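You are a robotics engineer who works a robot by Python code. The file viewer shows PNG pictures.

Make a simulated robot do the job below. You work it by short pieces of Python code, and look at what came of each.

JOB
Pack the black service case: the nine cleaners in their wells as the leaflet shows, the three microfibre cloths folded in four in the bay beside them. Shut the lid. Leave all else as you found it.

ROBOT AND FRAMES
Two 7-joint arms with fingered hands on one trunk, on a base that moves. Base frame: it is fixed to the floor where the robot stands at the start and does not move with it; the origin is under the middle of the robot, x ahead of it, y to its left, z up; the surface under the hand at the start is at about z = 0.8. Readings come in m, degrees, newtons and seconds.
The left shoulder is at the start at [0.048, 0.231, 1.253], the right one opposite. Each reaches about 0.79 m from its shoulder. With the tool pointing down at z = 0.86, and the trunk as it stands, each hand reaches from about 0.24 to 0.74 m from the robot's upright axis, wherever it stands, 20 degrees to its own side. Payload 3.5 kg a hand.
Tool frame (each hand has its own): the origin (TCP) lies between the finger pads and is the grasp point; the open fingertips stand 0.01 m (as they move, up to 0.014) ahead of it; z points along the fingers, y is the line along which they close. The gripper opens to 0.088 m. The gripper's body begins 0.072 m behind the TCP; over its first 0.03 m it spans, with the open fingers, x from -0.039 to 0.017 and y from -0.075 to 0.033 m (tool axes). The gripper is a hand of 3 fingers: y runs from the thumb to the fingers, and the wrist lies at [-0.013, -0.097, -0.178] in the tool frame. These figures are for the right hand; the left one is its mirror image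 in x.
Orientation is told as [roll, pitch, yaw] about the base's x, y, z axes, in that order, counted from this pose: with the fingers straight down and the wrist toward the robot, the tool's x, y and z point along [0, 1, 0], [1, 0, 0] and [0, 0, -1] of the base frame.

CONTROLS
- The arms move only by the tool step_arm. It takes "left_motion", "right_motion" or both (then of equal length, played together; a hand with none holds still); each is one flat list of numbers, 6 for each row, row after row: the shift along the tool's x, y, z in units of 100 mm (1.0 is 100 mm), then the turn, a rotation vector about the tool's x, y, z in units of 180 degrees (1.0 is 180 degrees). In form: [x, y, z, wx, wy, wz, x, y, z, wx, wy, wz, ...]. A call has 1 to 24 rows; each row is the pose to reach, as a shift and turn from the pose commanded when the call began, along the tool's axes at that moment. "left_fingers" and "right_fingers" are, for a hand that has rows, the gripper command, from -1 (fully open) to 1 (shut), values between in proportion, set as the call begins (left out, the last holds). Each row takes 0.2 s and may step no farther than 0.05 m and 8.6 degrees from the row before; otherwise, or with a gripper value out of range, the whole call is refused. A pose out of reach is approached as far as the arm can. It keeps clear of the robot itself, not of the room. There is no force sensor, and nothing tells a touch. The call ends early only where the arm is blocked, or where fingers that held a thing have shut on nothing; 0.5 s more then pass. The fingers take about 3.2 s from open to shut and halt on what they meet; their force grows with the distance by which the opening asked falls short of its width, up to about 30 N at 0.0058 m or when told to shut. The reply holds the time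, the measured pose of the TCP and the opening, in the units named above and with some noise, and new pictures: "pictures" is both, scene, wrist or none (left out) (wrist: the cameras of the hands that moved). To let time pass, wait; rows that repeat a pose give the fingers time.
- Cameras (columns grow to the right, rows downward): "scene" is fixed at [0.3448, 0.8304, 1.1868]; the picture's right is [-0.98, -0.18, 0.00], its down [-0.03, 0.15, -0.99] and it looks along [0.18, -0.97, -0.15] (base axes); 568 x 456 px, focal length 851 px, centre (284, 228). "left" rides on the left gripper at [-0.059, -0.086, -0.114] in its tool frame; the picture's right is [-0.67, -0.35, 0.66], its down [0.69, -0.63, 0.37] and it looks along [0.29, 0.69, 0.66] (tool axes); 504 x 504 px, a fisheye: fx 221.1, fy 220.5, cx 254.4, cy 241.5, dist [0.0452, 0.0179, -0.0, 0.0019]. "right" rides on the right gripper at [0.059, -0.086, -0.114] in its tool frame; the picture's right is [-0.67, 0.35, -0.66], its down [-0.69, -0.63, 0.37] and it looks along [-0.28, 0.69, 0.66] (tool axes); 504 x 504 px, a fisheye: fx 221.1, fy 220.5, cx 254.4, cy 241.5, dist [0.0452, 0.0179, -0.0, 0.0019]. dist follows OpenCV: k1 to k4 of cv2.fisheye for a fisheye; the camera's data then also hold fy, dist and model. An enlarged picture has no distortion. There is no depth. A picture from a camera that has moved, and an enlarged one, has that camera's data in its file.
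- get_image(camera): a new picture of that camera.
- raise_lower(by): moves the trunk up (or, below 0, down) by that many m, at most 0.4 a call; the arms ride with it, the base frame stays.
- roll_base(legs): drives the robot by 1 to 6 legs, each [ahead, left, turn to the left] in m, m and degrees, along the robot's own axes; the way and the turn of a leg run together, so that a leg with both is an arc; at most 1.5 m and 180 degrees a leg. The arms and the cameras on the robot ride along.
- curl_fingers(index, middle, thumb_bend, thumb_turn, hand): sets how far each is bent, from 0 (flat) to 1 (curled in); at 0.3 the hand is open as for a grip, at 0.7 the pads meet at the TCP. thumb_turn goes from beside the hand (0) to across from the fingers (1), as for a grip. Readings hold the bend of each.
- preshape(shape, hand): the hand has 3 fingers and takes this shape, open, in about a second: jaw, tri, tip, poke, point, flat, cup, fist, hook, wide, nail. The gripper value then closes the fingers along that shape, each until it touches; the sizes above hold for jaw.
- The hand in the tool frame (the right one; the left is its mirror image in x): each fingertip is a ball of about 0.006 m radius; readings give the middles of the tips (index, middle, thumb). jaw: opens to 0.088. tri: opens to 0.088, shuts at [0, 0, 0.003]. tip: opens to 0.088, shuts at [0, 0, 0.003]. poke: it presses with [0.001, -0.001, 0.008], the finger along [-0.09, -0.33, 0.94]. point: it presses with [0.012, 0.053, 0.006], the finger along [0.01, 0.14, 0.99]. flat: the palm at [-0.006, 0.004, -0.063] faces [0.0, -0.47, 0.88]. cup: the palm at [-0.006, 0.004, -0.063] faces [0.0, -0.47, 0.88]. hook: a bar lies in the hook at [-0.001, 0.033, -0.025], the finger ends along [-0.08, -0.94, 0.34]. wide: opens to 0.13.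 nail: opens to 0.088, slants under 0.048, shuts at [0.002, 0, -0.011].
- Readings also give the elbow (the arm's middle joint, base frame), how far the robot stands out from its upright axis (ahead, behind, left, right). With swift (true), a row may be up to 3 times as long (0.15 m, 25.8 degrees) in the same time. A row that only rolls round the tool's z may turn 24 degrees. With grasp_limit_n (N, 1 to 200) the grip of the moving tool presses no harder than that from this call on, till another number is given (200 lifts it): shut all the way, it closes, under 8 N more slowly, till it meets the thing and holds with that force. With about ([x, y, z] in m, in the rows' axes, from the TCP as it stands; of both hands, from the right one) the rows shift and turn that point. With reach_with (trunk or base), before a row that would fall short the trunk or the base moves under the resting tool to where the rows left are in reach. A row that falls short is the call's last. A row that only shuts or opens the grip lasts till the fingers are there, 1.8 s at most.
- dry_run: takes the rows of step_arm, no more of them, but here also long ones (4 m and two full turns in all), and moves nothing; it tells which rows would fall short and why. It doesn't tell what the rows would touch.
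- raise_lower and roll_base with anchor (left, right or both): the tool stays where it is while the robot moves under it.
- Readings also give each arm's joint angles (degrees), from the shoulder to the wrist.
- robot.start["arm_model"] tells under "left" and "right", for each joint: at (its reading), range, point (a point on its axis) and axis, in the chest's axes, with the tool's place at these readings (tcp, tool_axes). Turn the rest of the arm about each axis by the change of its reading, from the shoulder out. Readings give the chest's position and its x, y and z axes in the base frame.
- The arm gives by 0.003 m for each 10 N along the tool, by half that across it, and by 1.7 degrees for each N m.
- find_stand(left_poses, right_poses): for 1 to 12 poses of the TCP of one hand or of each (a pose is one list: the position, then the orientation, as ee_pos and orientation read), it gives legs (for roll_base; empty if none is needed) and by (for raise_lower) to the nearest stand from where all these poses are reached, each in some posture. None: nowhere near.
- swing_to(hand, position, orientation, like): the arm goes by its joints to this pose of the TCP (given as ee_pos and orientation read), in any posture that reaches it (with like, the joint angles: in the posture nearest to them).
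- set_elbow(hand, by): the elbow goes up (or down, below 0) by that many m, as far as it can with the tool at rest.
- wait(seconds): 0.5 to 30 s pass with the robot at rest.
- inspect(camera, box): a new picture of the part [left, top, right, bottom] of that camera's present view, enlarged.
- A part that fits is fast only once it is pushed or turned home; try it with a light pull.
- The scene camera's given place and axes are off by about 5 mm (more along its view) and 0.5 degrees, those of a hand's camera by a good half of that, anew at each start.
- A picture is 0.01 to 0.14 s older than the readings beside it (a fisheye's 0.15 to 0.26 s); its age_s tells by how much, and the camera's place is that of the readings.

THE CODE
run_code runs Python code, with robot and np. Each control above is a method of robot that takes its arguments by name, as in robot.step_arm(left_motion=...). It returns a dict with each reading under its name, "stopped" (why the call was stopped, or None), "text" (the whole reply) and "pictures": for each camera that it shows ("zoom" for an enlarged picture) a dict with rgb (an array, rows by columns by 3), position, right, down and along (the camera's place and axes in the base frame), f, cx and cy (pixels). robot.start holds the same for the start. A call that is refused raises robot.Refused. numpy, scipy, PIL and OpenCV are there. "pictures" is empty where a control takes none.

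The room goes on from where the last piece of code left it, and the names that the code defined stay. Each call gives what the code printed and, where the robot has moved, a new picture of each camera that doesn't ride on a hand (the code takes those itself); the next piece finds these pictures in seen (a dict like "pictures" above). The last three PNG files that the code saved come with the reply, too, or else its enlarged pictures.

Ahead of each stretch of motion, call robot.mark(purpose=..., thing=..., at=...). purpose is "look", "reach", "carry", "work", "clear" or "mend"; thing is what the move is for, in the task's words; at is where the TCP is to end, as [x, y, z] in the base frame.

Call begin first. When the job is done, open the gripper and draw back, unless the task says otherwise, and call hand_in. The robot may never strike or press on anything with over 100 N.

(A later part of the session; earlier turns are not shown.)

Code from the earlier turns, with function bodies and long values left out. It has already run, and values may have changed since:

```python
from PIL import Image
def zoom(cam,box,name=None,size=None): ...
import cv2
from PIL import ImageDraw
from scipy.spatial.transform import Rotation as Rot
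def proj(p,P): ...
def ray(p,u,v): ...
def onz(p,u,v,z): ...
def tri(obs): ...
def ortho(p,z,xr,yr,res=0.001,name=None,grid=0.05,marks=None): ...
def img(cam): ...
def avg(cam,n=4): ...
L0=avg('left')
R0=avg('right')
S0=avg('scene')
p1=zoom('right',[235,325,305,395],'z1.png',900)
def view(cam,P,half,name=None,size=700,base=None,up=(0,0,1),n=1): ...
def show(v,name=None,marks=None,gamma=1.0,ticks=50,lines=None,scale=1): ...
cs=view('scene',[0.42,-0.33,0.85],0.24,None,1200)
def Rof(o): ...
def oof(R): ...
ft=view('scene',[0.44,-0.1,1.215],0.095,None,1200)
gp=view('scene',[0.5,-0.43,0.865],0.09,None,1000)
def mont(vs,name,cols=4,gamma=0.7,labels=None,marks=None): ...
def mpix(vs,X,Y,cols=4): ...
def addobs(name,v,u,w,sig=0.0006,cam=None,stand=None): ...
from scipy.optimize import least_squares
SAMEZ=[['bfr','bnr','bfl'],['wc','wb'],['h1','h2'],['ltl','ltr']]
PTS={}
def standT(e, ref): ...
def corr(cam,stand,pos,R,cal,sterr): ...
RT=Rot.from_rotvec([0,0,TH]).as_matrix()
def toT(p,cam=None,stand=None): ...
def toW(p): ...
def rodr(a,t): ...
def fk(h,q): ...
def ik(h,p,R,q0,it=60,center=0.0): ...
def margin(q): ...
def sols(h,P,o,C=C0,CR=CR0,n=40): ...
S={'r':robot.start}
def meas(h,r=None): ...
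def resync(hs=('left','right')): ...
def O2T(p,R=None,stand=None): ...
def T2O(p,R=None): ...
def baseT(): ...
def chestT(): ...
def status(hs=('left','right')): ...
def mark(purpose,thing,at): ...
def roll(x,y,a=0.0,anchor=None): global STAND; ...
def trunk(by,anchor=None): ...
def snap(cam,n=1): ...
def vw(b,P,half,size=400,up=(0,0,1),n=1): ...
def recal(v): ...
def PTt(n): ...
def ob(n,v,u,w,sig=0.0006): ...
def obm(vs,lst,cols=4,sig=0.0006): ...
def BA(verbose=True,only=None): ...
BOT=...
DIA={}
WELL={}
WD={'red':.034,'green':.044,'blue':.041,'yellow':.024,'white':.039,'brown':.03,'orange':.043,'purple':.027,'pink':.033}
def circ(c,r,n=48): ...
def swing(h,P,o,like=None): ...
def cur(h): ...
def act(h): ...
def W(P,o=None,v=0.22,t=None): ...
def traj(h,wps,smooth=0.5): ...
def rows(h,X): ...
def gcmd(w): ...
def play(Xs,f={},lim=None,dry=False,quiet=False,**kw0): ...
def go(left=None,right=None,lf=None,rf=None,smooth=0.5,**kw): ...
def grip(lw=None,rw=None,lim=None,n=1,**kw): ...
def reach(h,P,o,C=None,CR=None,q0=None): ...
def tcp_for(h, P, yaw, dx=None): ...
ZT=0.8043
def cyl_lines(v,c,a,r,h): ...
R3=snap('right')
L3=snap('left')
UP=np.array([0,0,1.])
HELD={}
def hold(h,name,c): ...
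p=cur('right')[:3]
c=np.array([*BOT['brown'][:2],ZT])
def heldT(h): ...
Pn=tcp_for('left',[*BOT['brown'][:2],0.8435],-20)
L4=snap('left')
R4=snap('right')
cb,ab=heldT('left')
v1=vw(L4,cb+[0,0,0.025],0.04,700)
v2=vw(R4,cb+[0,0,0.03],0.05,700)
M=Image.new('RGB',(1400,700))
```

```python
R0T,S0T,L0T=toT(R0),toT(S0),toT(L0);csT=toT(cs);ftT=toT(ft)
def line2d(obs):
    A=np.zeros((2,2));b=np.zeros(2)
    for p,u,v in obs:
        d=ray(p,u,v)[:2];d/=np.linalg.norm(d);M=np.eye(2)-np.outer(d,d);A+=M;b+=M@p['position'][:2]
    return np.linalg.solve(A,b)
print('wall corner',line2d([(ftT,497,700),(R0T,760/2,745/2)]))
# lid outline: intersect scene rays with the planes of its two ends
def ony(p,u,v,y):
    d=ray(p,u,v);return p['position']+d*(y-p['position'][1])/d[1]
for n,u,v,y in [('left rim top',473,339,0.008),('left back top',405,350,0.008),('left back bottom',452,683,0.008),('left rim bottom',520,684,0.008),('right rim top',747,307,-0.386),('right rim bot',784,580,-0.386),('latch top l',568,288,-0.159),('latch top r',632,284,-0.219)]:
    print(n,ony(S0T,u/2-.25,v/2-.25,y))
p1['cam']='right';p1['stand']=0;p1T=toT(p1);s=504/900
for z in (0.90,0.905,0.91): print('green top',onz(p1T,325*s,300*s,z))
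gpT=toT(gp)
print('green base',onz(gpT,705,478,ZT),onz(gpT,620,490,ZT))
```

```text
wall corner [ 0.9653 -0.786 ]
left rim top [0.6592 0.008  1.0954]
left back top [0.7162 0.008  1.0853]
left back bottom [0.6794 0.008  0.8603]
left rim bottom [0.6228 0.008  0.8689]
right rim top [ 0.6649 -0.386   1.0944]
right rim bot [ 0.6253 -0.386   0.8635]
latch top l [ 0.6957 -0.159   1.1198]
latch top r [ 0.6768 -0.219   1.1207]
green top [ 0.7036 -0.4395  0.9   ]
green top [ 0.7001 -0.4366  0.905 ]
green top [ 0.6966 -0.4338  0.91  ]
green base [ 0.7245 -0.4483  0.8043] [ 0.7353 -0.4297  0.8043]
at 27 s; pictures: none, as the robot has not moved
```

```python
mark('carry','blue cleaner',[0.5736,-0.346,0.885])
r=roll(0.01,-0.11,0);status()
L5=snap('left',2);R5=snap('right',2)
show(L5,'a.png',scale=2,gamma=0.8);show(R5,'b.png',scale=2,gamma=0.8)
V=[];lab=[];mk=[]
for b,ns in((L5,'bfr bfl h1 lbl'),(R5,'h1 h2 wc wb')):
    for n in ns.split():
        V.append(vw(b,PTt(n),0.04,300));lab.append(n+' '+b['cam']);mk.append([PTt(n)])
mont(V,'c.png',labels=lab,marks=mk)
```

```text
t 30.2 stopped None base [ 0.002 -0.117 -0.038] trunk [-0.181, 0.273] out [0.53, 0.25, 0.48, 0.56]
  left [ 0.4824 -0.0367  1.0308] [ -0.2   0.  -24.9] err mm [0. 0. 0.] w 0.0226 q [120.2, 68.7, -88.5, 123.8, 99.4, -70.6, 83.3] elb [0.31 0.29 1.25]
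  right [ 0.452  -0.3353  1.0301] [ 0.1 -0.3  9.9] err mm [0. 0. 0.] w 0.032 q [79.9, 87.0, -43.8, 134.8, 106.3, -94.4, 89.4] elb [ 0.23 -0.62  1.16]
at 30 s; pictures: scene, a.png, b.png, c.png
```

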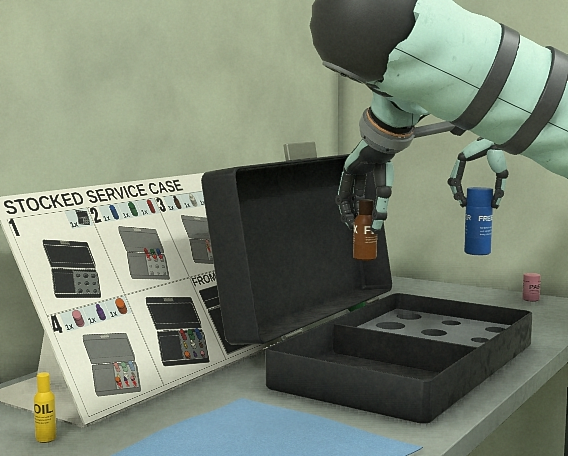

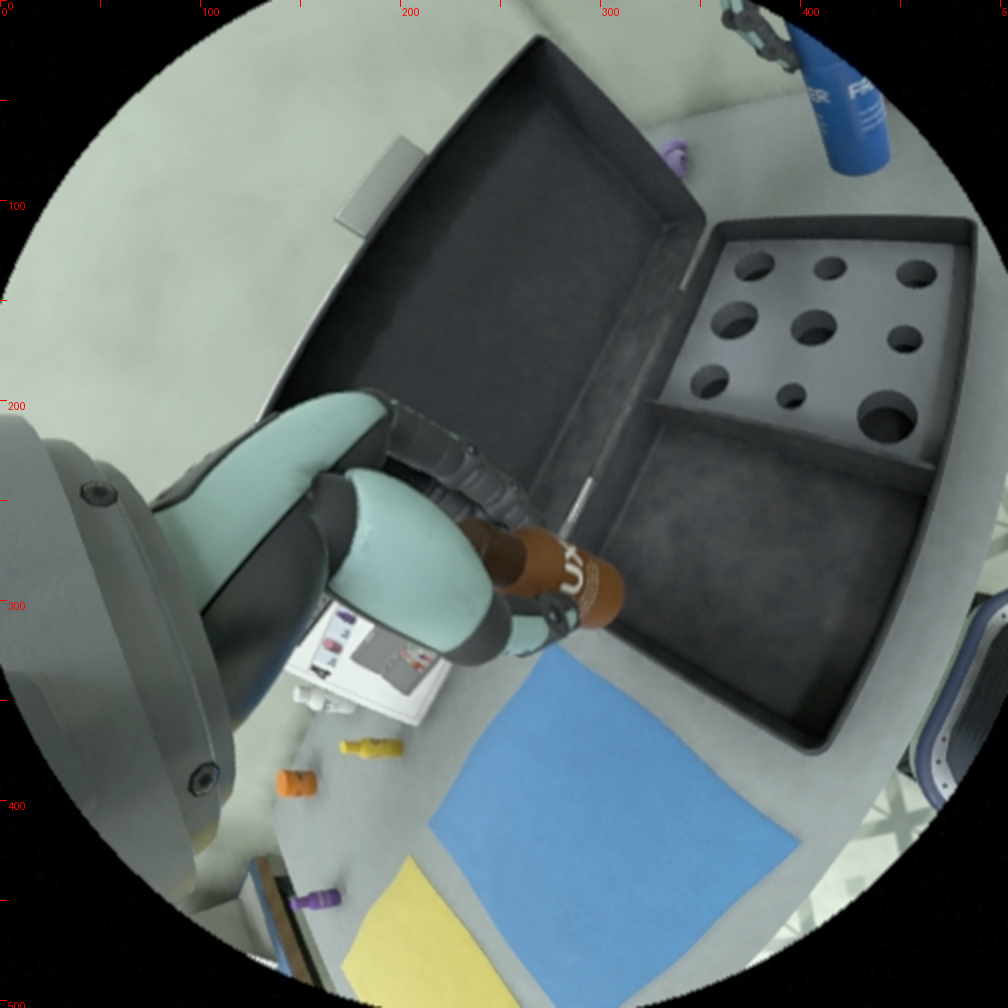

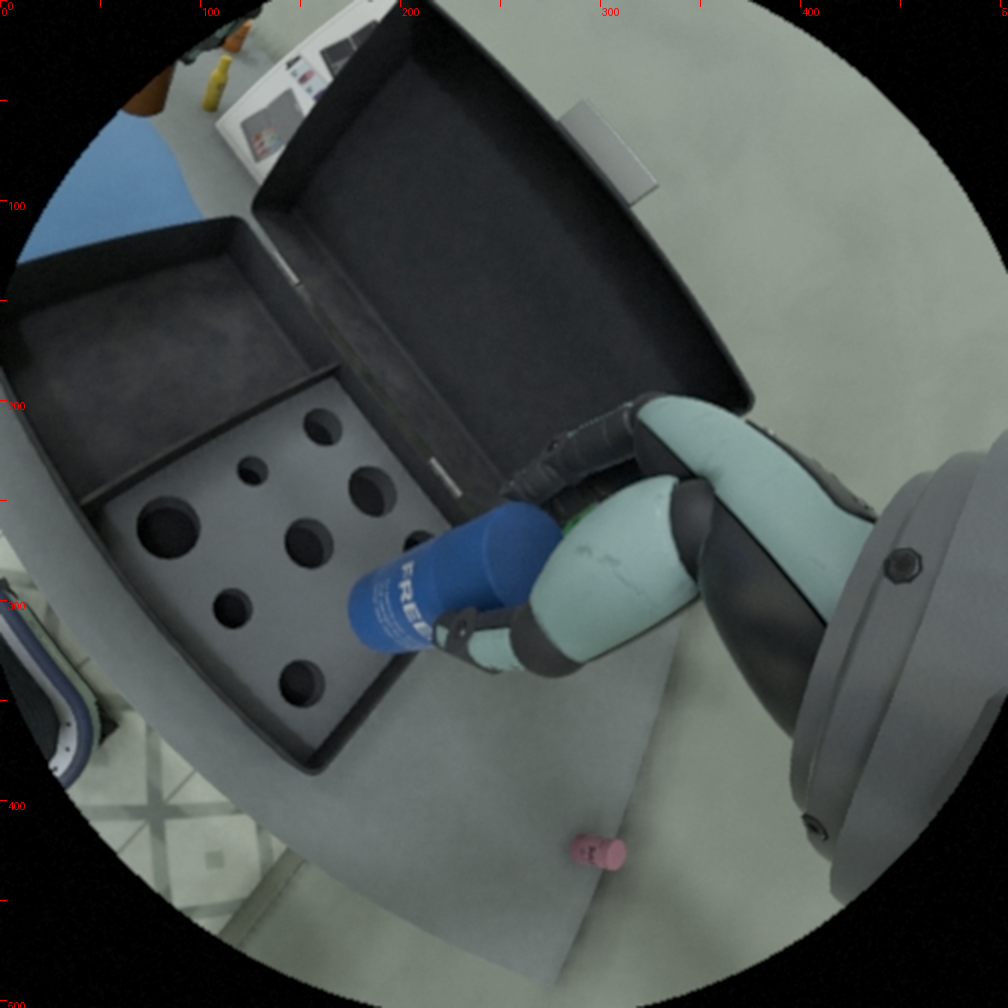

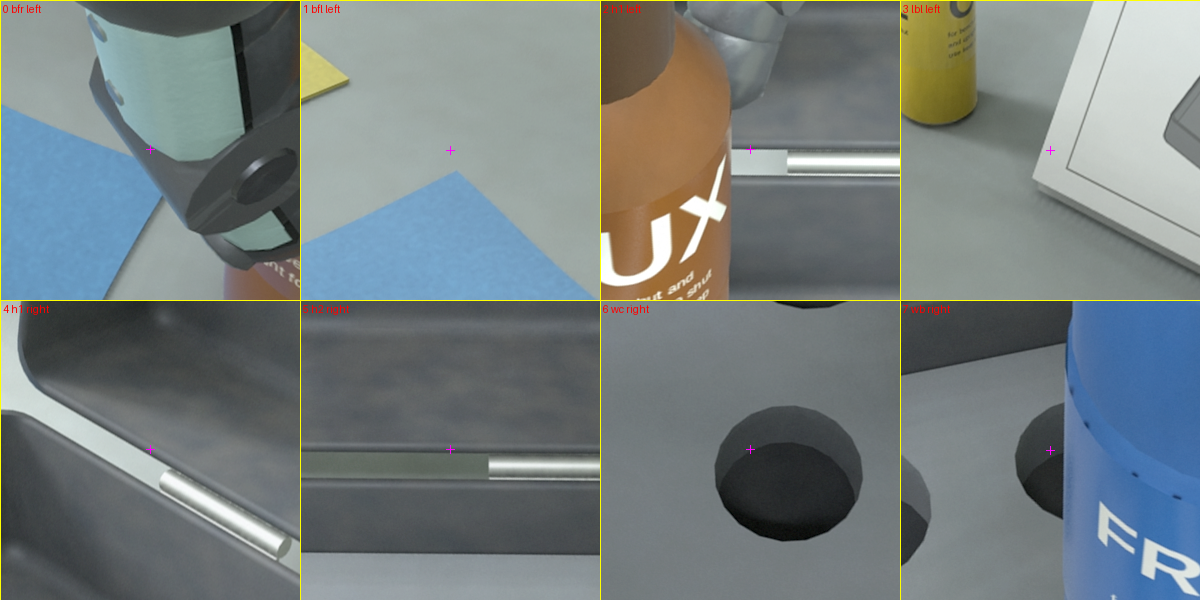

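```python
from scipy.ndimage import map_coordinates,gaussian_filter
def samp(v,P,im):
    uv=proj(v,P);return map_coordinates(im,[uv[...,1],uv[...,0]],order=1,mode='nearest')
def findwell(b,name,search=0.015,c0=None,n=1,mask=None):
    c=WELL[name].copy() if c0 is None else np.array(c0);r=WD[name]/2
    v=vw(b,c,r+search+0.004,500,n=n);rgb=gaussian_filter(v['rgb'].astype(float),(1.2,1.2,0));g=np.log(rgb.mean(2)+4)
    sat=(rgb.max(2)-rgb.min(2))/(rgb.max(2)+8)
    a=np.linspace(0,2*np.pi,96,endpoint=False);U=np.stack([np.cos(a),np.sin(a),0*a],1)
    ds=np.arange(-search,search+1e-9,0.0007);D=np.stack(np.meshgrid(ds,ds,[0.]),-1).reshape(-1,1,3)
    sc=np.clip(samp(v,c+D+U*(r+.0008),g)-samp(v,c+D+U*(r-.0008),g),-.1,.15).mean(1);c=c+D[sc.argmax(),0]
    for wdw in(0.0016,0.0009):
        rr=np.arange(-wdw,wdw+1e-9,0.00005)+r;P=c+U[:,None]*rr[None,:,None];I=samp(v,P,g);G=np.gradient(I,axis=1)
        k=G.argmax(1);st=I[:,-1]-I[:,0];ok=(st>0.05)&(k>1)&(k<len(rr)-2)&(samp(v,P,sat).max(1)<0.25)
        Q=P[np.arange(len(a)),k][ok]
        if len(Q)<15: return None
        f=least_squares(lambda x:np.r_[(np.linalg.norm(Q[:,:2]-x[:2],axis=1)-x[2])/0.00015,(x[2]-WD[name]/2)/0.0001],[c[0],c[1],r],loss='cauchy',x_scale=1e-3)
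        c=np.array([f.x[0],f.x[1],c[2]]);r=f.x[2]
    fr=(np.abs(f.fun[:-1])<2).sum()/len(a)
    return dict(c=c,d=2*r,frac=fr,v=v,Q=Q)
WN={'white':'wc','blue':'wb'}
for n in WELL: WN.setdefault(n,'w_'+n)
def wellobs(b,names,search=0.015,add=True,minfrac=0.7):
    out={}
    for n in names:
        f=findwell(b,n,search)
        if f is None or f['frac']<minfrac: print(n,b['cam'],'no',None if f is None else round(f['frac'],2));continue
        out[n]=f;print(n,b['cam'],((f['c']-WELL[n])[:2]*1e3).round(1),'d',round(f['d']*1e3,1),'frac',round(f['frac'],2))
        if add:
            PTS.setdefault(WN[n],RT@WELL[n]);u,w=proj(f['v'],f['c']);ob(WN[n],f['v'],u,w,0.0008)
    return out
o1=wellobs(L5,list(WELL));o2=wellobs(R5,['red','green','yellow','white','orange','purple','pink'])
S5=snap('scene');o3=wellobs(S5,['blue','green','white','brown'],search=0.004,add=False,minfrac=0.5)
mont([f['v'] for f in list(o1.values())[:4]+list(o2.values())[:4]],'a.png',marks=[f['Q'][::4] for f in list(o1.values())[:4]+list(o2.values())[:4]])
obm(V,[('bfl',457,171),('lbl',1067,168),('h1',787,162),('h1',165,480),('h2',489,467)],sig=0.001)
SAMEZ[1]=list(WN.values())
BA(only=list(WN.values())+['h1','h2','bfl'])
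```

```text
red left [-4.6 -8.7] d 36.0 frac 1.0
green left [-4.4 -8.6] d 45.7 frac 1.0
blue left [-4.3 -8.5] d 40.7 frac 1.0
yellow left [-4.2 -8.9] d 24.2 frac 1.0
white left [-4.  -8.8] d 38.8 frac 1.0
brown left [-3.9 -8.5] d 30.0 frac 0.98
orange left [-3.7 -9.2] d 42.8 frac 1.0
purple left [-3.5 -9. ] d 27.1 frac 1.0
pink left [-3.3 -8.8] d 32.9 frac 0.93
red right [ -6.  -10.3] d 35.9 frac 1.0
green right [ -5.7 -10.5] d 45.7 frac 0.99
yellow right [ -5.4 -10.7] d 24.2 frac 1.0
white right [ -5.2 -10.6] d 38.8 frac 1.0
orange right [ -5.  -10.9] d 42.8 frac 1.0
purple right [ -4.6 -11. ] d 27.1 frac 0.98
pink right [ -4.4 -11.1] d 33.0 frac 1.0
blue scene [ 0.2 -0.8] d 41.0 frac 0.84
green scene [ 0.  -0.6] d 45.8 frac 0.82
white scene [ 0.5 -1.3] d 39.0 frac 0.91
brown scene [ 0.5 -1.4] d 30.2 frac 0.88
left [-1.8  1.   6. ] [ 0.03 -0.12  0.08] +- [0.6 0.6 0.9] [0.09 0.1  0.09]
right [ 0.8 -1.   5. ] [-0.17  0.14  0.04] +- [0.6 0.6 0.9] [0.1  0.1  0.07]
scene [ 0.  -3.4  1.7] [-0.11 -0.16  0.  ] +- [1.9 1.8 2.3] [0.1  0.1  0.09]
stand 1 [ -6.8 -11.2] 0.36
stand 2 [ 4.1 -5.2] 0.3
bfl [0.6334 0.3105 0.8055] [1.1 0.9 1. ]
h1 [ 0.6219 -0.0501  0.8602] [0.9 0.8 0.9]
h2 [ 0.622  -0.2887  0.8601] [1. 1. 1.]
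w_brown [ 0.5007 -0.3465  0.8323] [1.  1.3 1.1]
w_green [ 0.574  -0.279   0.8323] [1.  1.  1.1]
w_orange [ 0.4269 -0.2117  0.8323] [0.9 0.9 1.1]
w_pink [ 0.4272 -0.3469  0.8323] [1.  1.1 1.1]
w_purple [ 0.4271 -0.2793  0.8323] [0.9 1.  1.1]
w_red [ 0.5738 -0.2113  0.8323] [1.  0.9 1.1]
w_yellow [ 0.5004 -0.2116  0.8323] [0.9 0.9 1.1]
wb [ 0.5742 -0.3465  0.8323] [1.  1.1 1.1]
wc [ 0.5005 -0.2791  0.8323] [0.9 1.  1. ]
rms 0.61 [('iL', 'scene', 0, 2.9), ('iR', 'right', 0, 1.8), ('iL', 'left', 0, 1.3), ('thL', 'left', 0, 1.2), ('blue', 'left', 1, 1.1), ('thL', 'scene', 0, 1.0)]
at 30 s; pictures: a.png
```

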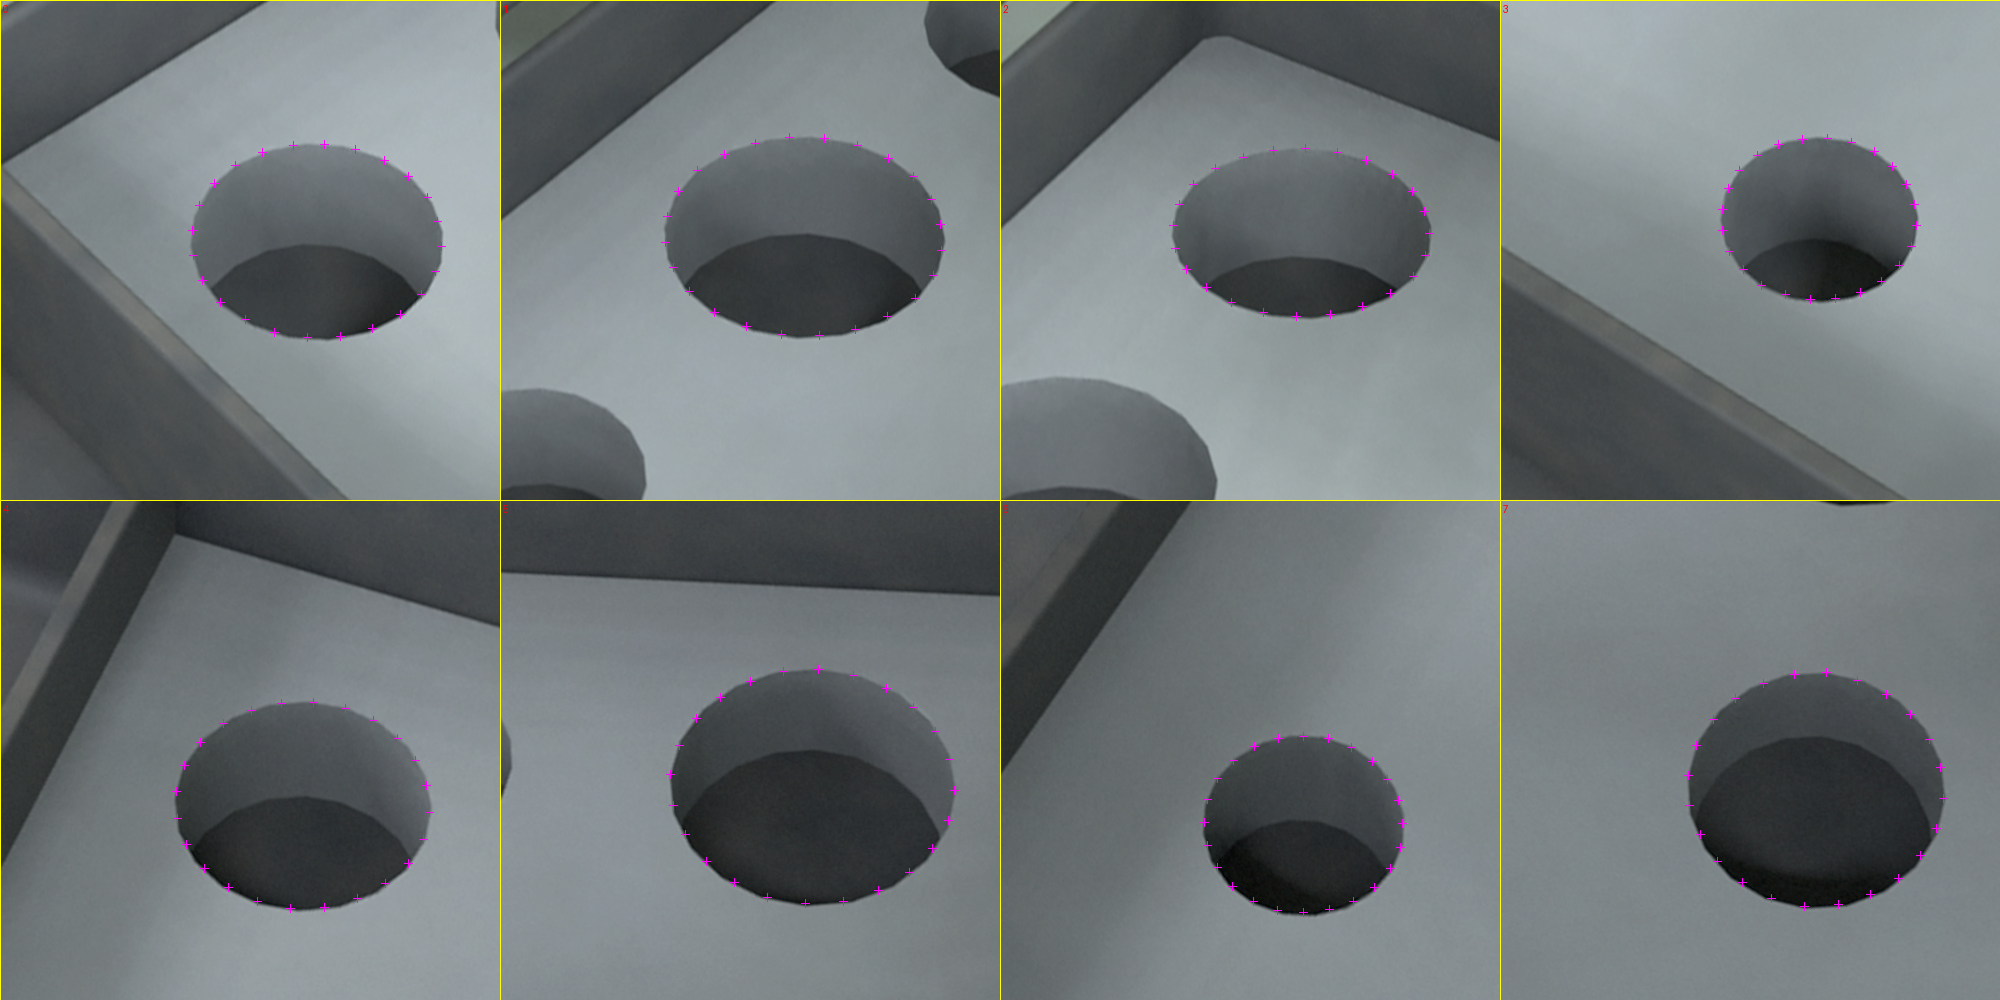

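```python
ZF=0.8323;ZT=0.8040
for n in WELL: WELL[n]=PTt(WN[n]);WELL[n][2]=ZF
WD.update(red=.036,green=.0457,blue=.0408,yellow=.0242,white=.0389,brown=.0301,orange=.0428,purple=.0271,pink=.033)
RHO=0.0012
def sil(v,c,a,r,h0,h1,ns=14,na=25):
    """silhouette sample points and outward normals of a cylinder with a rounded foot"""
    a=a/np.linalg.norm(a);o=v['position']-c;o=o-(o@a)*a;D=np.linalg.norm(o);o/=D;s=np.cross(a,o);ca=r/D;sa=np.sqrt(1-ca*ca)
    P=[];N=[]
    for k in(-1,1):
        nn=ca*o+k*sa*s
        for z in np.linspace(h0,h1,ns): P.append(c+r*nn+a*z);N.append(nn)
    for t in np.radians(np.linspace(-70,70,na)):
        e=np.cos(t)*o+np.sin(t)*s;q=c+(r-RHO)*e+RHO*a;tg=np.cross(a,e);nn=np.cross(tg,q-v['position']);nn/=np.linalg.norm(nn)
        if nn@(e-a)<0: nn=-nn
        P.append(q+RHO*nn);N.append(nn)
    return np.array(P),np.array(N)
def edges(v,P,N,w):
    lab=cv2.cvtColor(v['rgb'],cv2.COLOR_RGB2LAB).astype(float);lab=gaussian_filter(lab,(1.3,1.3,0))
    t=np.arange(-w,w+1e-9,0.00005);Q=P[:,None]+N[:,None]*t[None,:,None]
    I=np.stack([samp(v,Q,lab[...,k])*g for k,g in enumerate((0.5,1,1))],-1)
    G=np.linalg.norm(np.gradient(I,axis=1),axis=2);k=G.argmax(1)
    ok=(k>1)&(k<len(t)-2)&(np.linalg.norm(I[:,-1]-I[:,0],axis=1)>4)
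    return Q[np.arange(len(P)),k],ok
def fitcyl(vs,c,a,r,h0,h1,free_r=False,wins=(0.004,0.002,0.001),sz=0.002,st=0.03,wt=None):
    x=np.r_[c,a[0]/a[2],a[1]/a[2],r];x0=x.copy()
    for w in wins:
        E=[]
        for v in vs:
            P,N=sil(v,x[:3],np.r_[x[3:5],1],x[5],h0,h1);Q,ok=edges(v,P,N,w);d=Q-v['position'];E.append((d/np.linalg.norm(d,axis=1)[:,None],ok,Q))
        def res(x):
            out=[]
            for i,(v,(d,ok,Q)) in enumerate(zip(vs,E)):
                P,N=sil(v,x[:3],np.r_[x[3:5],1],x[5],h0,h1);L=np.linalg.norm(P-v['position'],axis=1)[:,None]
                out.append((((v['position']+d*L-P)*N).sum(1)/(w/5))[ok]*(1 if wt is None else wt[i]))
            out.append([(x[2]-x0[2])/sz,(x[3]-x0[3])/st,(x[4]-x0[4])/st,(x[5]-r)/(0.001 if free_r else 0.00002)]);out.append((x[:2]-x0[:2])/0.005)
            return np.concatenate(out)
        f=least_squares(res,x,loss='cauchy',x_scale=[1e-3]*3+[.01,.01,1e-4]);x=f.x
    a=np.r_[x[3:5],1];return x[:3],a/np.linalg.norm(a),x[5],E
def showfit(vs,c,a,r,h0,h1,E,name,extra=None):
    s=vs[0]['rgb'].shape[0];M=Image.new('RGB',(s*len(vs),s))
    for i,v in enumerate(vs):
        P,N=sil(v,c,a,r,h0,h1);I=show(v,lines=[P[:14],P[14:28],P[28:]]+(extra or []),gamma=0.8,ticks=0);D=ImageDraw.Draw(I)
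        for u,w in proj(v,E[i][2][E[i][1]]): D.ellipse([u-1.5,w-1.5,u+1.5,w+1.5],fill=(0,255,0))
        M.paste(I,(s*i,0))
    M.save(name)
L5=snap('left');R5=snap('right');S5=snap('scene')
cb,ab=heldT('right')
vs=[vw(b,cb+[0,0,0.025],0.042,600,n=2) for b in (R5,L5,S5)]
c,a,r,E=fitcyl(vs,cb,ab,DIA['blue']/2,0.004,0.05,free_r=True)
print((c-cb)*1e3,np.degrees(a[:2]),2*r);showfit(vs,c,a,r,0.004,0.05,E,'a.png')
c,a,r,E=fitcyl(vs[:1],cb,ab,r,0.004,0.05,sz=0.0002);print('own only',(c-cb)*1e3,np.degrees(a[:2]))
cb,ab=heldT('left')
vs=[vw(b,cb+[0,0,0.02],0.032,600,n=2) for b in (L5,R5,S5)]
c,a,r,E=fitcyl(vs,cb,ab,DIA['brown']/2,0.004,0.028,free_r=True)
print((c-cb)*1e3,np.degrees(a[:2]),2*r);showfit(vs,c,a,r,0.004,0.028,E,'b.png')
```

```text
[-1.1908 -0.9611 -0.6385] [-1.2436  0.5363] 0.039952986571673364
own only [-1.4289 -0.8605 -0.1436] [-1.0322  0.4638]
[-2.2764  0.5105  0.7182] [-0.0644 -1.3275] 0.028760553441165917
at 30 s; pictures: a.png, b.png
```

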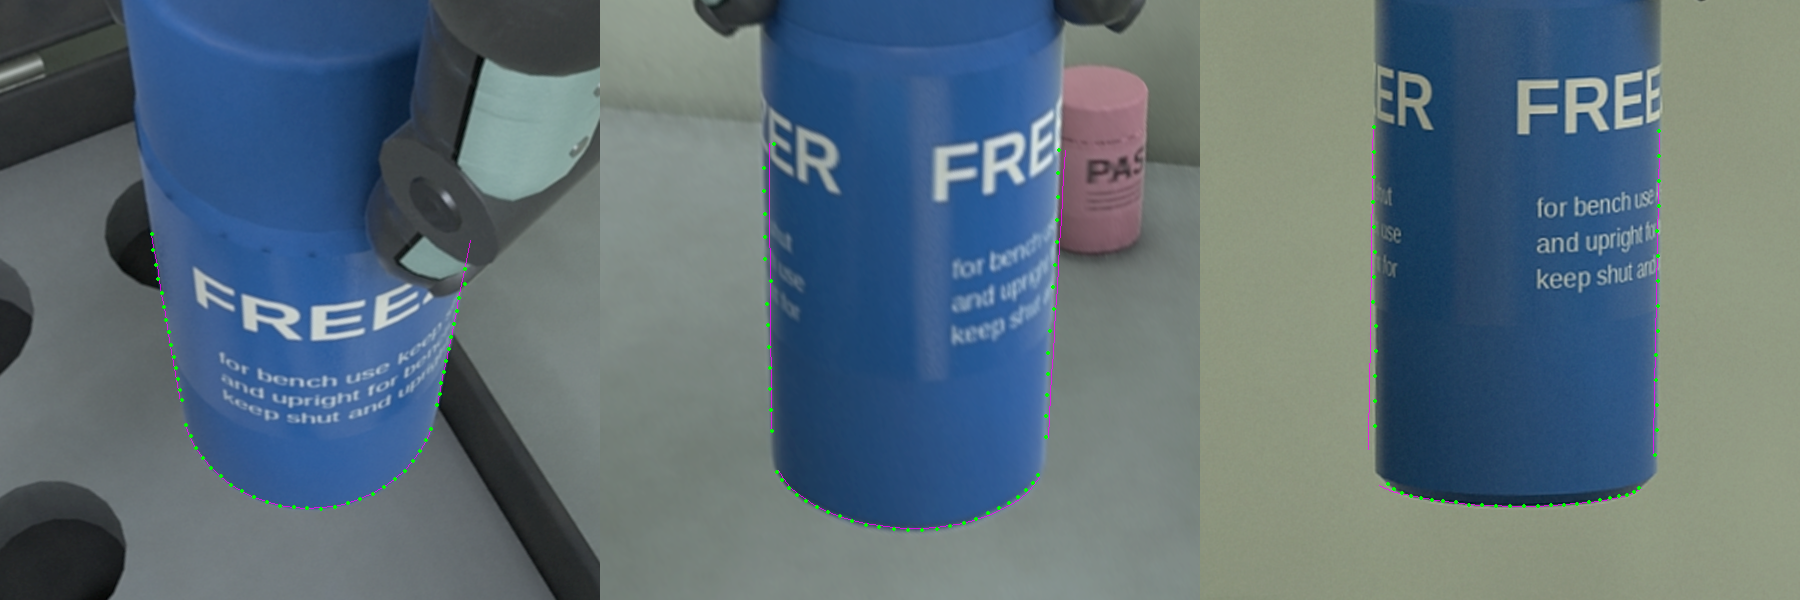

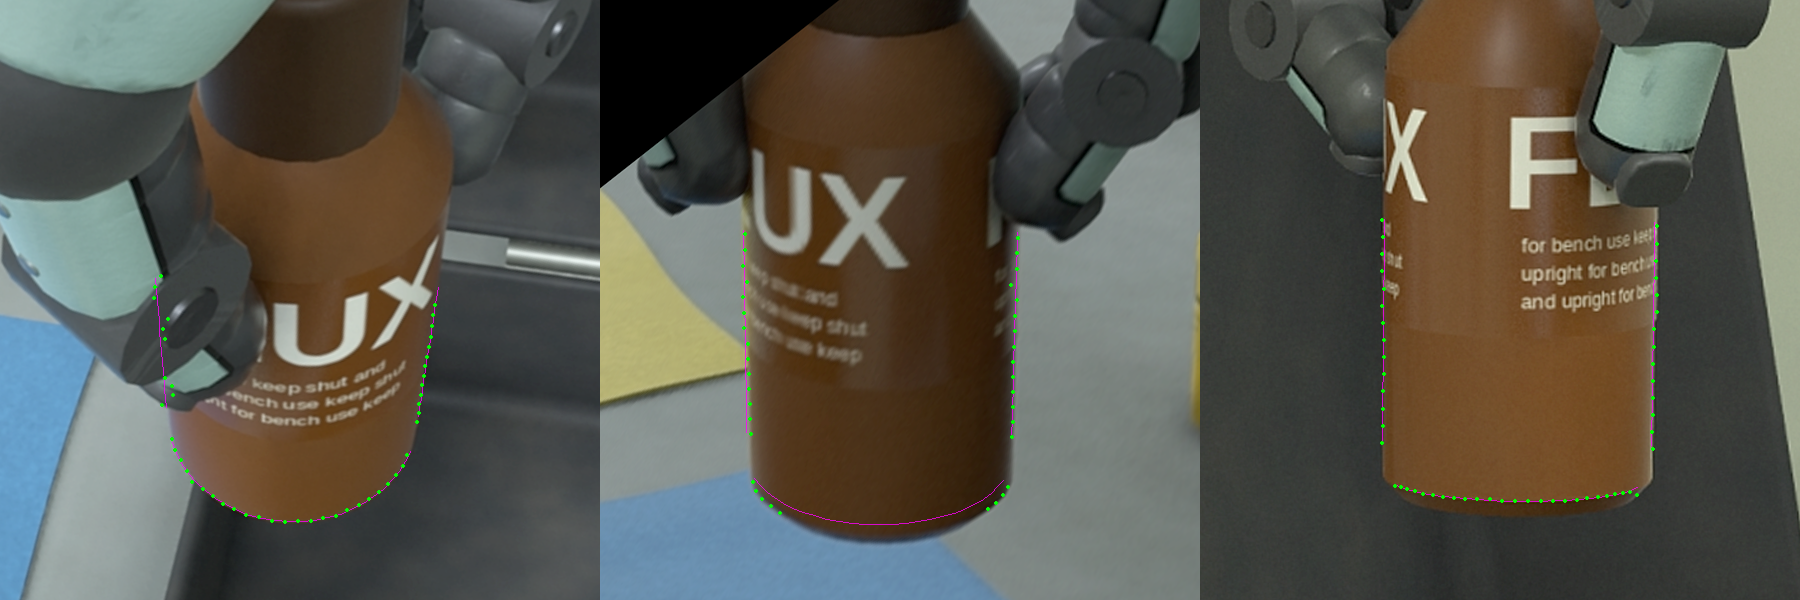

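```python
CH=0.0015
def sil(v,c,a,r,h0,h1,ns=14,na=25):
    a=a/np.linalg.norm(a);o=v['position']-c;hz=o@a;o=o-hz*a;D=np.linalg.norm(o);o/=D;s=np.cross(a,o);ca=r/D;sa=np.sqrt(1-ca*ca)
    P=[];N=[]
    for k in(-1,1):
        nn=ca*o+k*sa*s
        for z in np.linspace(h0,h1,ns): P.append(c+r*nn+a*z);N.append(nn)
    for t in np.radians(np.linspace(-65,65,na)):
        e=np.cos(t)*o+np.sin(t)*s;q1=c+r*e+CH*a;q2=c+(r-CH)*e;nn=np.cross(np.cross(a,e),q1-v['position']);nn/=np.linalg.norm(nn)
        if nn@(e-a)<0: nn=-nn
        P.append(q1 if (q1-q2)@nn>0 else q2);N.append(nn)
    return np.array(P),np.array(N)
def edges(v,P,N,w):
    if 'lab' not in v: v['lab']=gaussian_filter(cv2.cvtColor(v['rgb'],cv2.COLOR_RGB2LAB).astype(float),(1.3,1.3,0))
    t=np.arange(-w,w+1e-9,0.00005);Q=P[:,None]+N[:,None]*t[None,:,None]
    I=np.stack([samp(v,Q,v['lab'][...,k])*g for k,g in enumerate((v.get('lw',0.2),1,1))],-1)
    G=np.linalg.norm(np.gradient(gaussian_filter(I,(0,2,0)),axis=1),axis=2);k=G.argmax(1)
    ok=(k>1)&(k<len(t)-2)&(np.linalg.norm(I[:,-1]-I[:,0],axis=1)>3)
    return Q[np.arange(len(P)),k],ok
def sethold(h,c,a):
    p,R=O2T(*meas(h));HELD[h].update(c=R.T@(c-p),a=R.T@a)
def place_pose(h,c,yaw,tilt=True):
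    R=Rof([0,0,yaw]);a=R@HELD[h]['a']
    if tilt:
        ax=np.cross(a,UP);R=Rot.from_rotvec(ax*np.arcsin(np.linalg.norm(ax))/max(np.linalg.norm(ax),1e-9)).as_matrix()@R
    return np.array(c)-R@HELD[h]['c'],oof(R)
HB={'blue':0.05,'brown':0.026}
def remeasure(h,cams,name=None,half=None,shift=None,sz=0.002,lw=None,upd=True):
    n=HELD[h]['name'];cb,ab=heldT(h);vs=[]
    for cam in cams:
        b=snap(cam);v=vw(b,cb+[0,0,HB[n]*0.4],half or max(0.03,DIA[n]*1.05),600,n=2)
        if shift and cam in shift: v['position']=v['position']-shift[cam]
        if lw: v['lw']=lw
        vs.append(v)
    c,a,r,E=fitcyl(vs,cb,ab,DIA[n]/2,0.004,HB[n],sz=sz)
    print(n,'moved mm',((c-cb)*1e3).round(1),'tilt',np.degrees(a[:2]).round(1),'vs well',((c-WELL[n])*1e3).round(1))
    if name: showfit(vs,c,a,r,0.004,HB[n],E,name,[circ(WELL[n],WD[n]/2)])
    if upd: sethold(h,c,a)
    return c,a,vs
DIA['blue']=0.0397;DIA['brown']=0.0286
remeasure('left',['left','right','scene'],'b.png');remeasure('right',['right','left','scene'])
resync()
P,o=place_pose('right',WELL['blue']+[0,0,0.008],5);print(P,o)
mark('carry','blue cleaner',P-[0,0,0.033])
go(right=[W(P+[-0.01,0,0.05],o),W(P,v=0.15)])
```

```text
brown moved mm [-1.9  0.5 -0.9] tilt [-1.2 -1.6] vs well [-14.7 322.6 157.6]
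blue moved mm [-1.6 -0.9 -0.7] tilt [-1.   0.7] vs well [-120.    19.5  121.3]
[ 0.5776 -0.3456  0.9168] [0.9325 0.5972 5.0049]
t 32.5 stopped None base [ 0.006 -0.107 -0.097] trunk [-0.181, 0.273] out [0.62, 0.25, 0.48, 0.54]
  right [ 0.5778 -0.3455  0.917 ] [0.8 0.7 5.1] err mm [0.2 0.1 0.2] w 0.032 q [68.1, 70.1, -50.0, 110.0, 82.5, -83.2, 76.2] elb [ 0.29 -0.58  1.08]
at 33 s; pictures: scene, b.png
```

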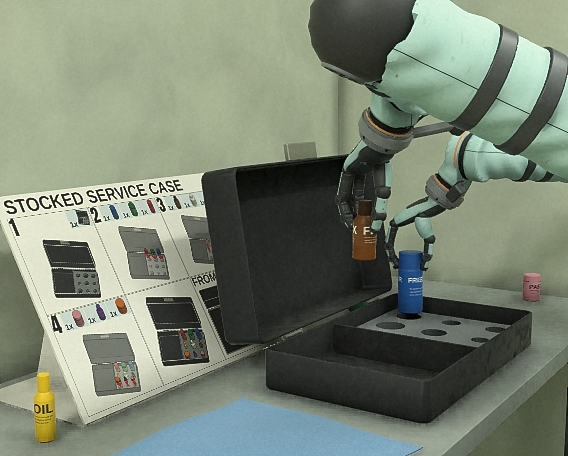

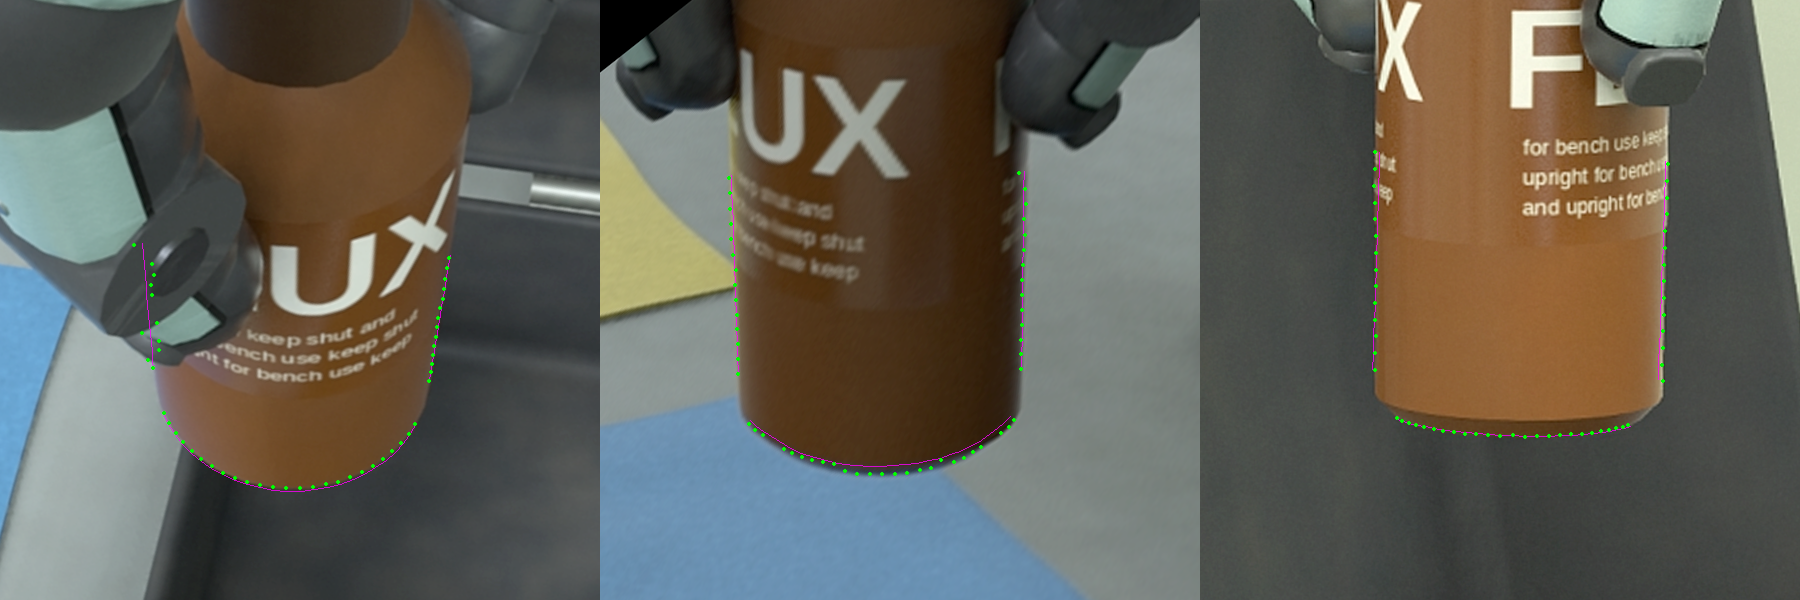

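```python
def camshift(cam,names,search=0.003,minfrac=0.3):
    b=snap(cam);d=[];w=[]
    for n in names:
        f=findwell(b,n,search)
        if f is not None and f['frac']>=minfrac: d.append(f['c']-WELL[n]);w.append(f['frac']**2);print('  ',cam,n,(d[-1][:2]*1e3).round(1),round(f['frac'],2))
    return np.average(d,0,w) if d else np.zeros(3)
sh={'right':camshift('right',['blue','green','brown','white']),'left':camshift('left',['blue','green','brown']),'scene':camshift('scene',['blue','green','brown'])}
c,a,vs=remeasure('right',['right','left','scene'],'a.png',shift=sh)
```

```text
right blue [1.4 0.9] 0.42
   right green [1.4 0.6] 0.99
   right brown [1.7 0.5] 1.0
   right white [1.7 0.5] 0.99
   left blue [0.6 2. ] 0.56
   left green [0.6 2. ] 1.0
   left brown [0.6 1.9] 1.0
   scene blue [ 0.2 -0.3] 0.65
   scene green [ 0.3 -0.6] 0.85
   scene brown [ 0.3 -0.9] 0.85
blue moved mm [-1.9  0.4  1.5] tilt [ 1.2 -0.9] vs well [-1.7  0.3  9.7]
at 33 s; pictures: a.png
```

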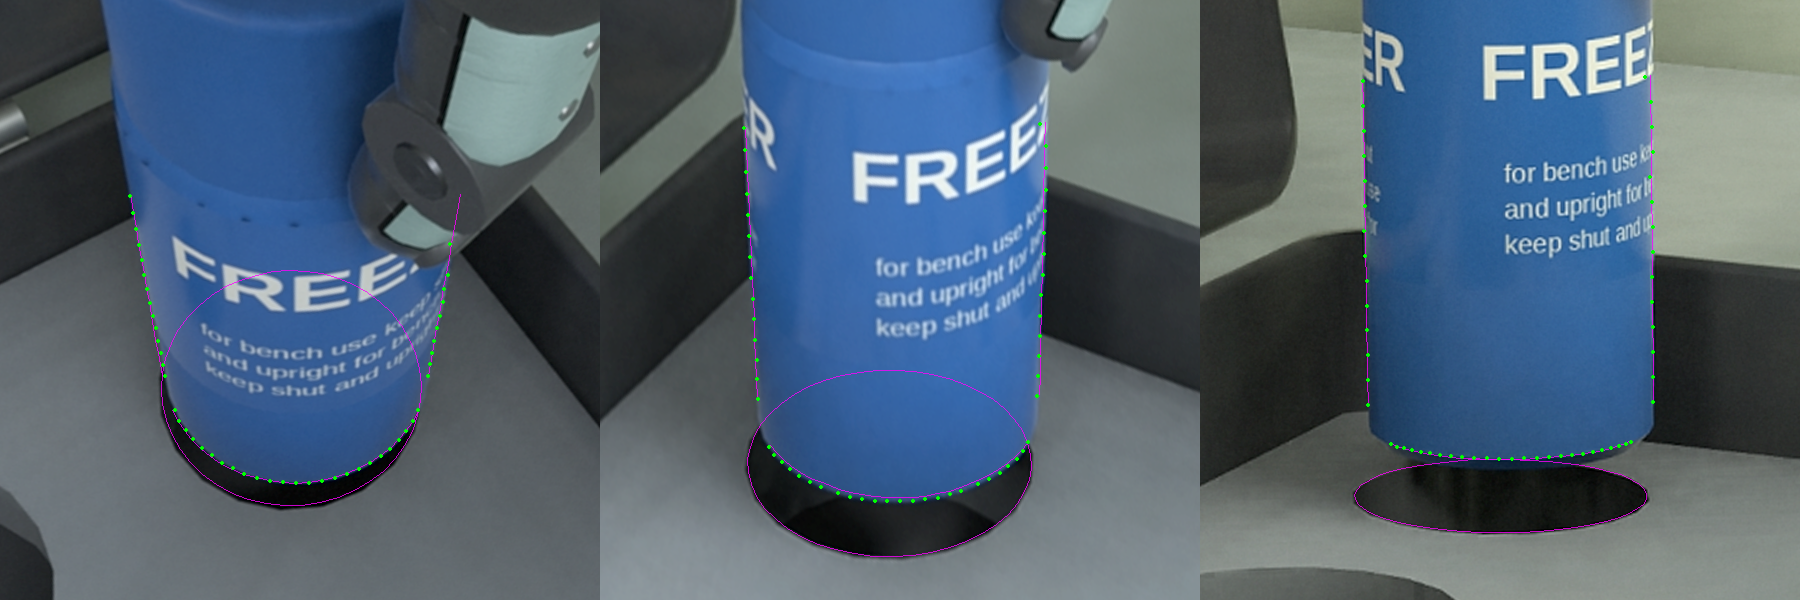

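```python
def sil(v,c,a,r,h0,h1,ns=14,na=25):
    a=a/np.linalg.norm(a);o=v['position']-c;hz=o@a;o=o-hz*a;D=np.linalg.norm(o);o/=D;s=np.cross(a,o);ca=r/D;sa=np.sqrt(1-ca*ca)
    v['elev']=np.degrees(np.arctan2(hz,D-r));P=[];N=[]
    for k in(-1,1):
        nn=ca*o+k*sa*s
        for z in np.linspace(h0,h1,ns): P.append(c+r*nn+a*z);N.append(nn)
    for t in np.radians(np.linspace(-65,65,na)):
        e=np.cos(t)*o+np.sin(t)*s;q1=c+r*e+CH*a;nn=np.cross(np.cross(a,e),q1-v['position']);nn/=np.linalg.norm(nn)
        if nn@(e-a)<0: nn=-nn
        P.append(q1);N.append(nn)
    return np.array(P),np.array(N)
def edges(v,P,N,w):
    if 'lab' not in v: v['lab']=gaussian_filter(cv2.cvtColor(v['rgb'],cv2.COLOR_RGB2LAB).astype(float),(1.3,1.3,0))
    t=np.arange(-w,w+1e-9,0.00005);Q=P[:,None]+N[:,None]*t[None,:,None]
    I=np.stack([samp(v,Q,v['lab'][...,k]) for k in range(3)],-1);D=np.gradient(gaussian_filter(I,(0,2,0)),axis=1);g=np.array([v.get('lw',0.3),1,1])
    G=np.linalg.norm(D*g,axis=2)
    if v['elev']<45: G[28:]=-D[28:,:,0]
    k=G.argmax(1);ok=(k>1)&(k<len(t)-2)&(np.linalg.norm((I[:,-1]-I[:,0])*g,axis=1)>3)
    return Q[np.arange(len(P)),k],ok
c,a,vs=remeasure('right',['right','left','scene'],'a.png',shift=sh)
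print(heldT('right')[0]-WELL['blue'],HELD['right'])
```

```text
blue moved mm [ 0.3 -0.4 -0.8] tilt [ 0.6 -0.1] vs well [-1.4 -0.1  8.9]
[-0.0014 -0.0001  0.0089] {'name': 'blue', 'c': array([-0.0017, -0.0042,  0.0758]), 'a': array([ 0.0105, -0.0019, -0.9999])}
at 33 s; pictures: a.png
```

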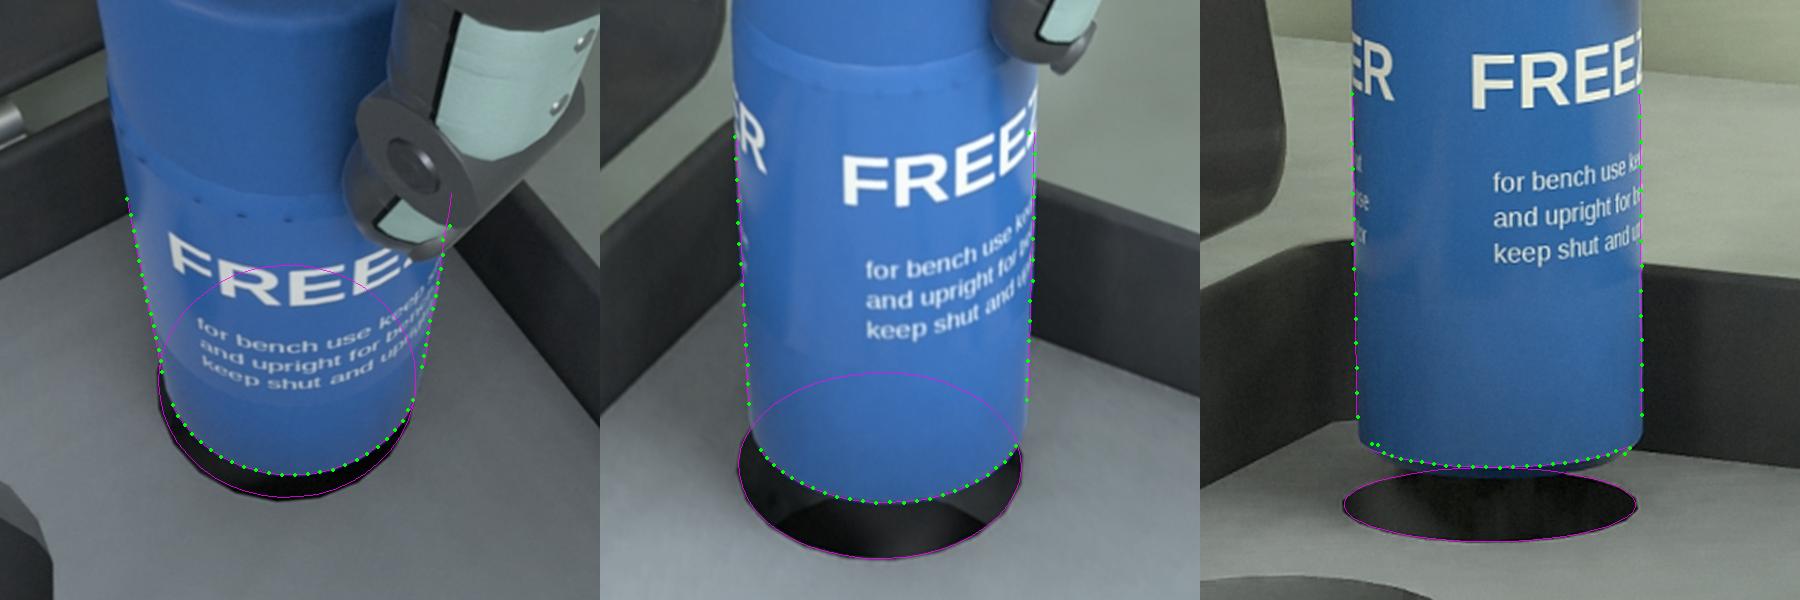

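```python
ZW=0.8085
resync()
P,o=place_pose('right',WELL['blue']+[0,0,0.004],5)
go(right=[W(P,o,v=0.02),W(P-[0,0,0.012],v=0.025)],smooth=0.2)
def peek(h,cams,name='a.png',half=0.05,dz=0.035,size=550):
    n=HELD[h]['name'];cb,ab=heldT(h);M=Image.new('RGB',(size*len(cams),size))
    for i,cam in enumerate(cams):
        v=vw(snap(cam),cb+[0,0,dz],half,size)
        if 'sh' in globals() and cam in sh: v['position']=v['position']-sh[cam]
        ht=BOT[n][2]-ZT
        M.paste(show(v,lines=cyl_lines(v,cb,ab,DIA[n]/2,ht)[2:]+[circ(WELL[n],WD[n]/2)],marks=[cb+ab*ht],gamma=0.8,ticks=0),(size*i,0))
    M.save(name)
peek('right',['right','left','scene'],half=0.06,dz=0.05);print(S['r']['right_fingertips'])
```

```text
t 33.7 stopped None base [ 0.006 -0.107 -0.097] trunk [-0.181, 0.273] out [0.62, 0.25, 0.48, 0.54]
  right [ 0.5785 -0.3453  0.9003] [0.6 0.1 5.1] err mm [ 0.  -0.   0.2] w 0.032 q [66.0, 69.3, -50.4, 110.1, 78.9, -81.3, 76.3] elb [ 0.29 -0.58  1.07]
[[0.0052, 0.0185, 0.0029], [-0.0088, 0.0196, 0.0033], [0.0006, -0.0244, 0.0016]]
at 34 s; pictures: scene, a.png
```

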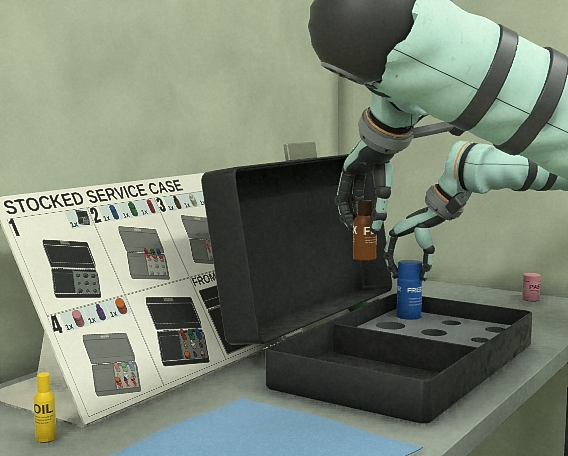

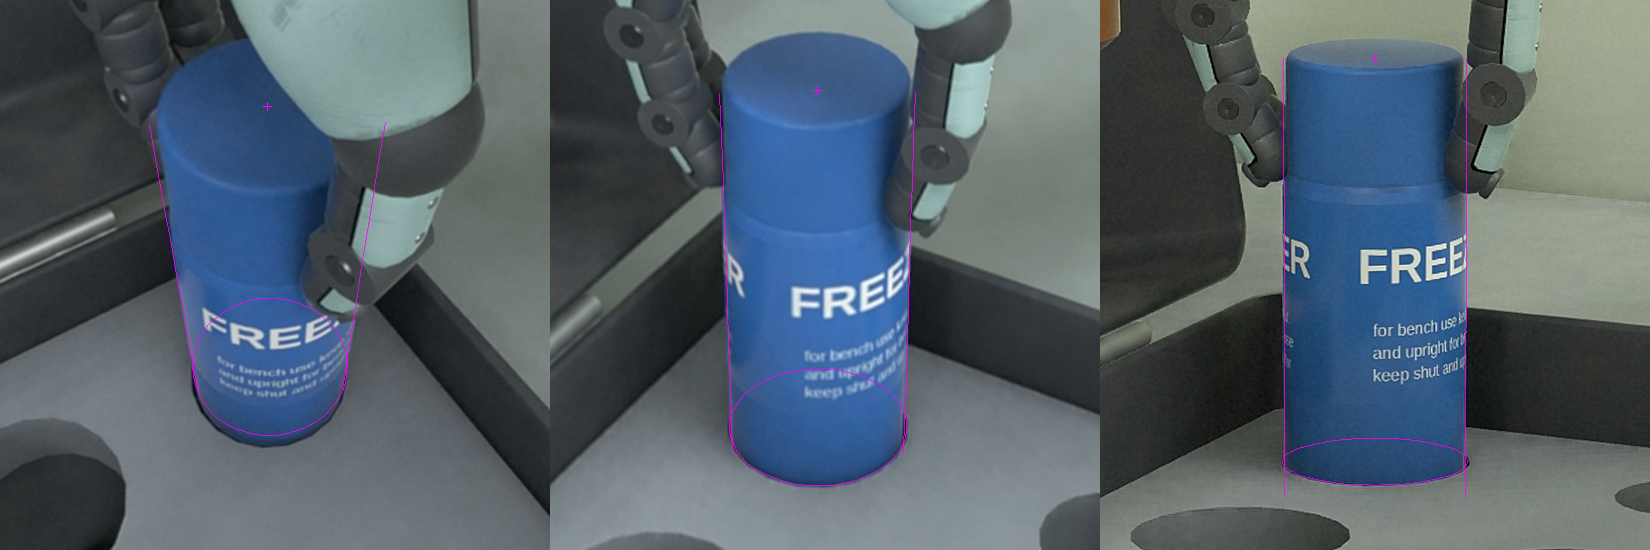

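```python
for cam in('right','left'):
    b=snap(cam);print(cam,b['age_s'],b['position']);camshift(cam,['green','brown'])
peek('right',['right','left','scene'],half=0.06,dz=0.05)
```

```text
right 0.228 [ 0.4929 -0.2962  1.0123]
   right green [-0.8  1.2] 0.99
   right brown [0.6 2.1] 1.0
left 0.198 [ 0.3903 -0.0406  1.1422]
   left green [0.7 2.1] 1.0
   left brown [0.8 2. ] 1.0
at 34 s; pictures: a.png
```

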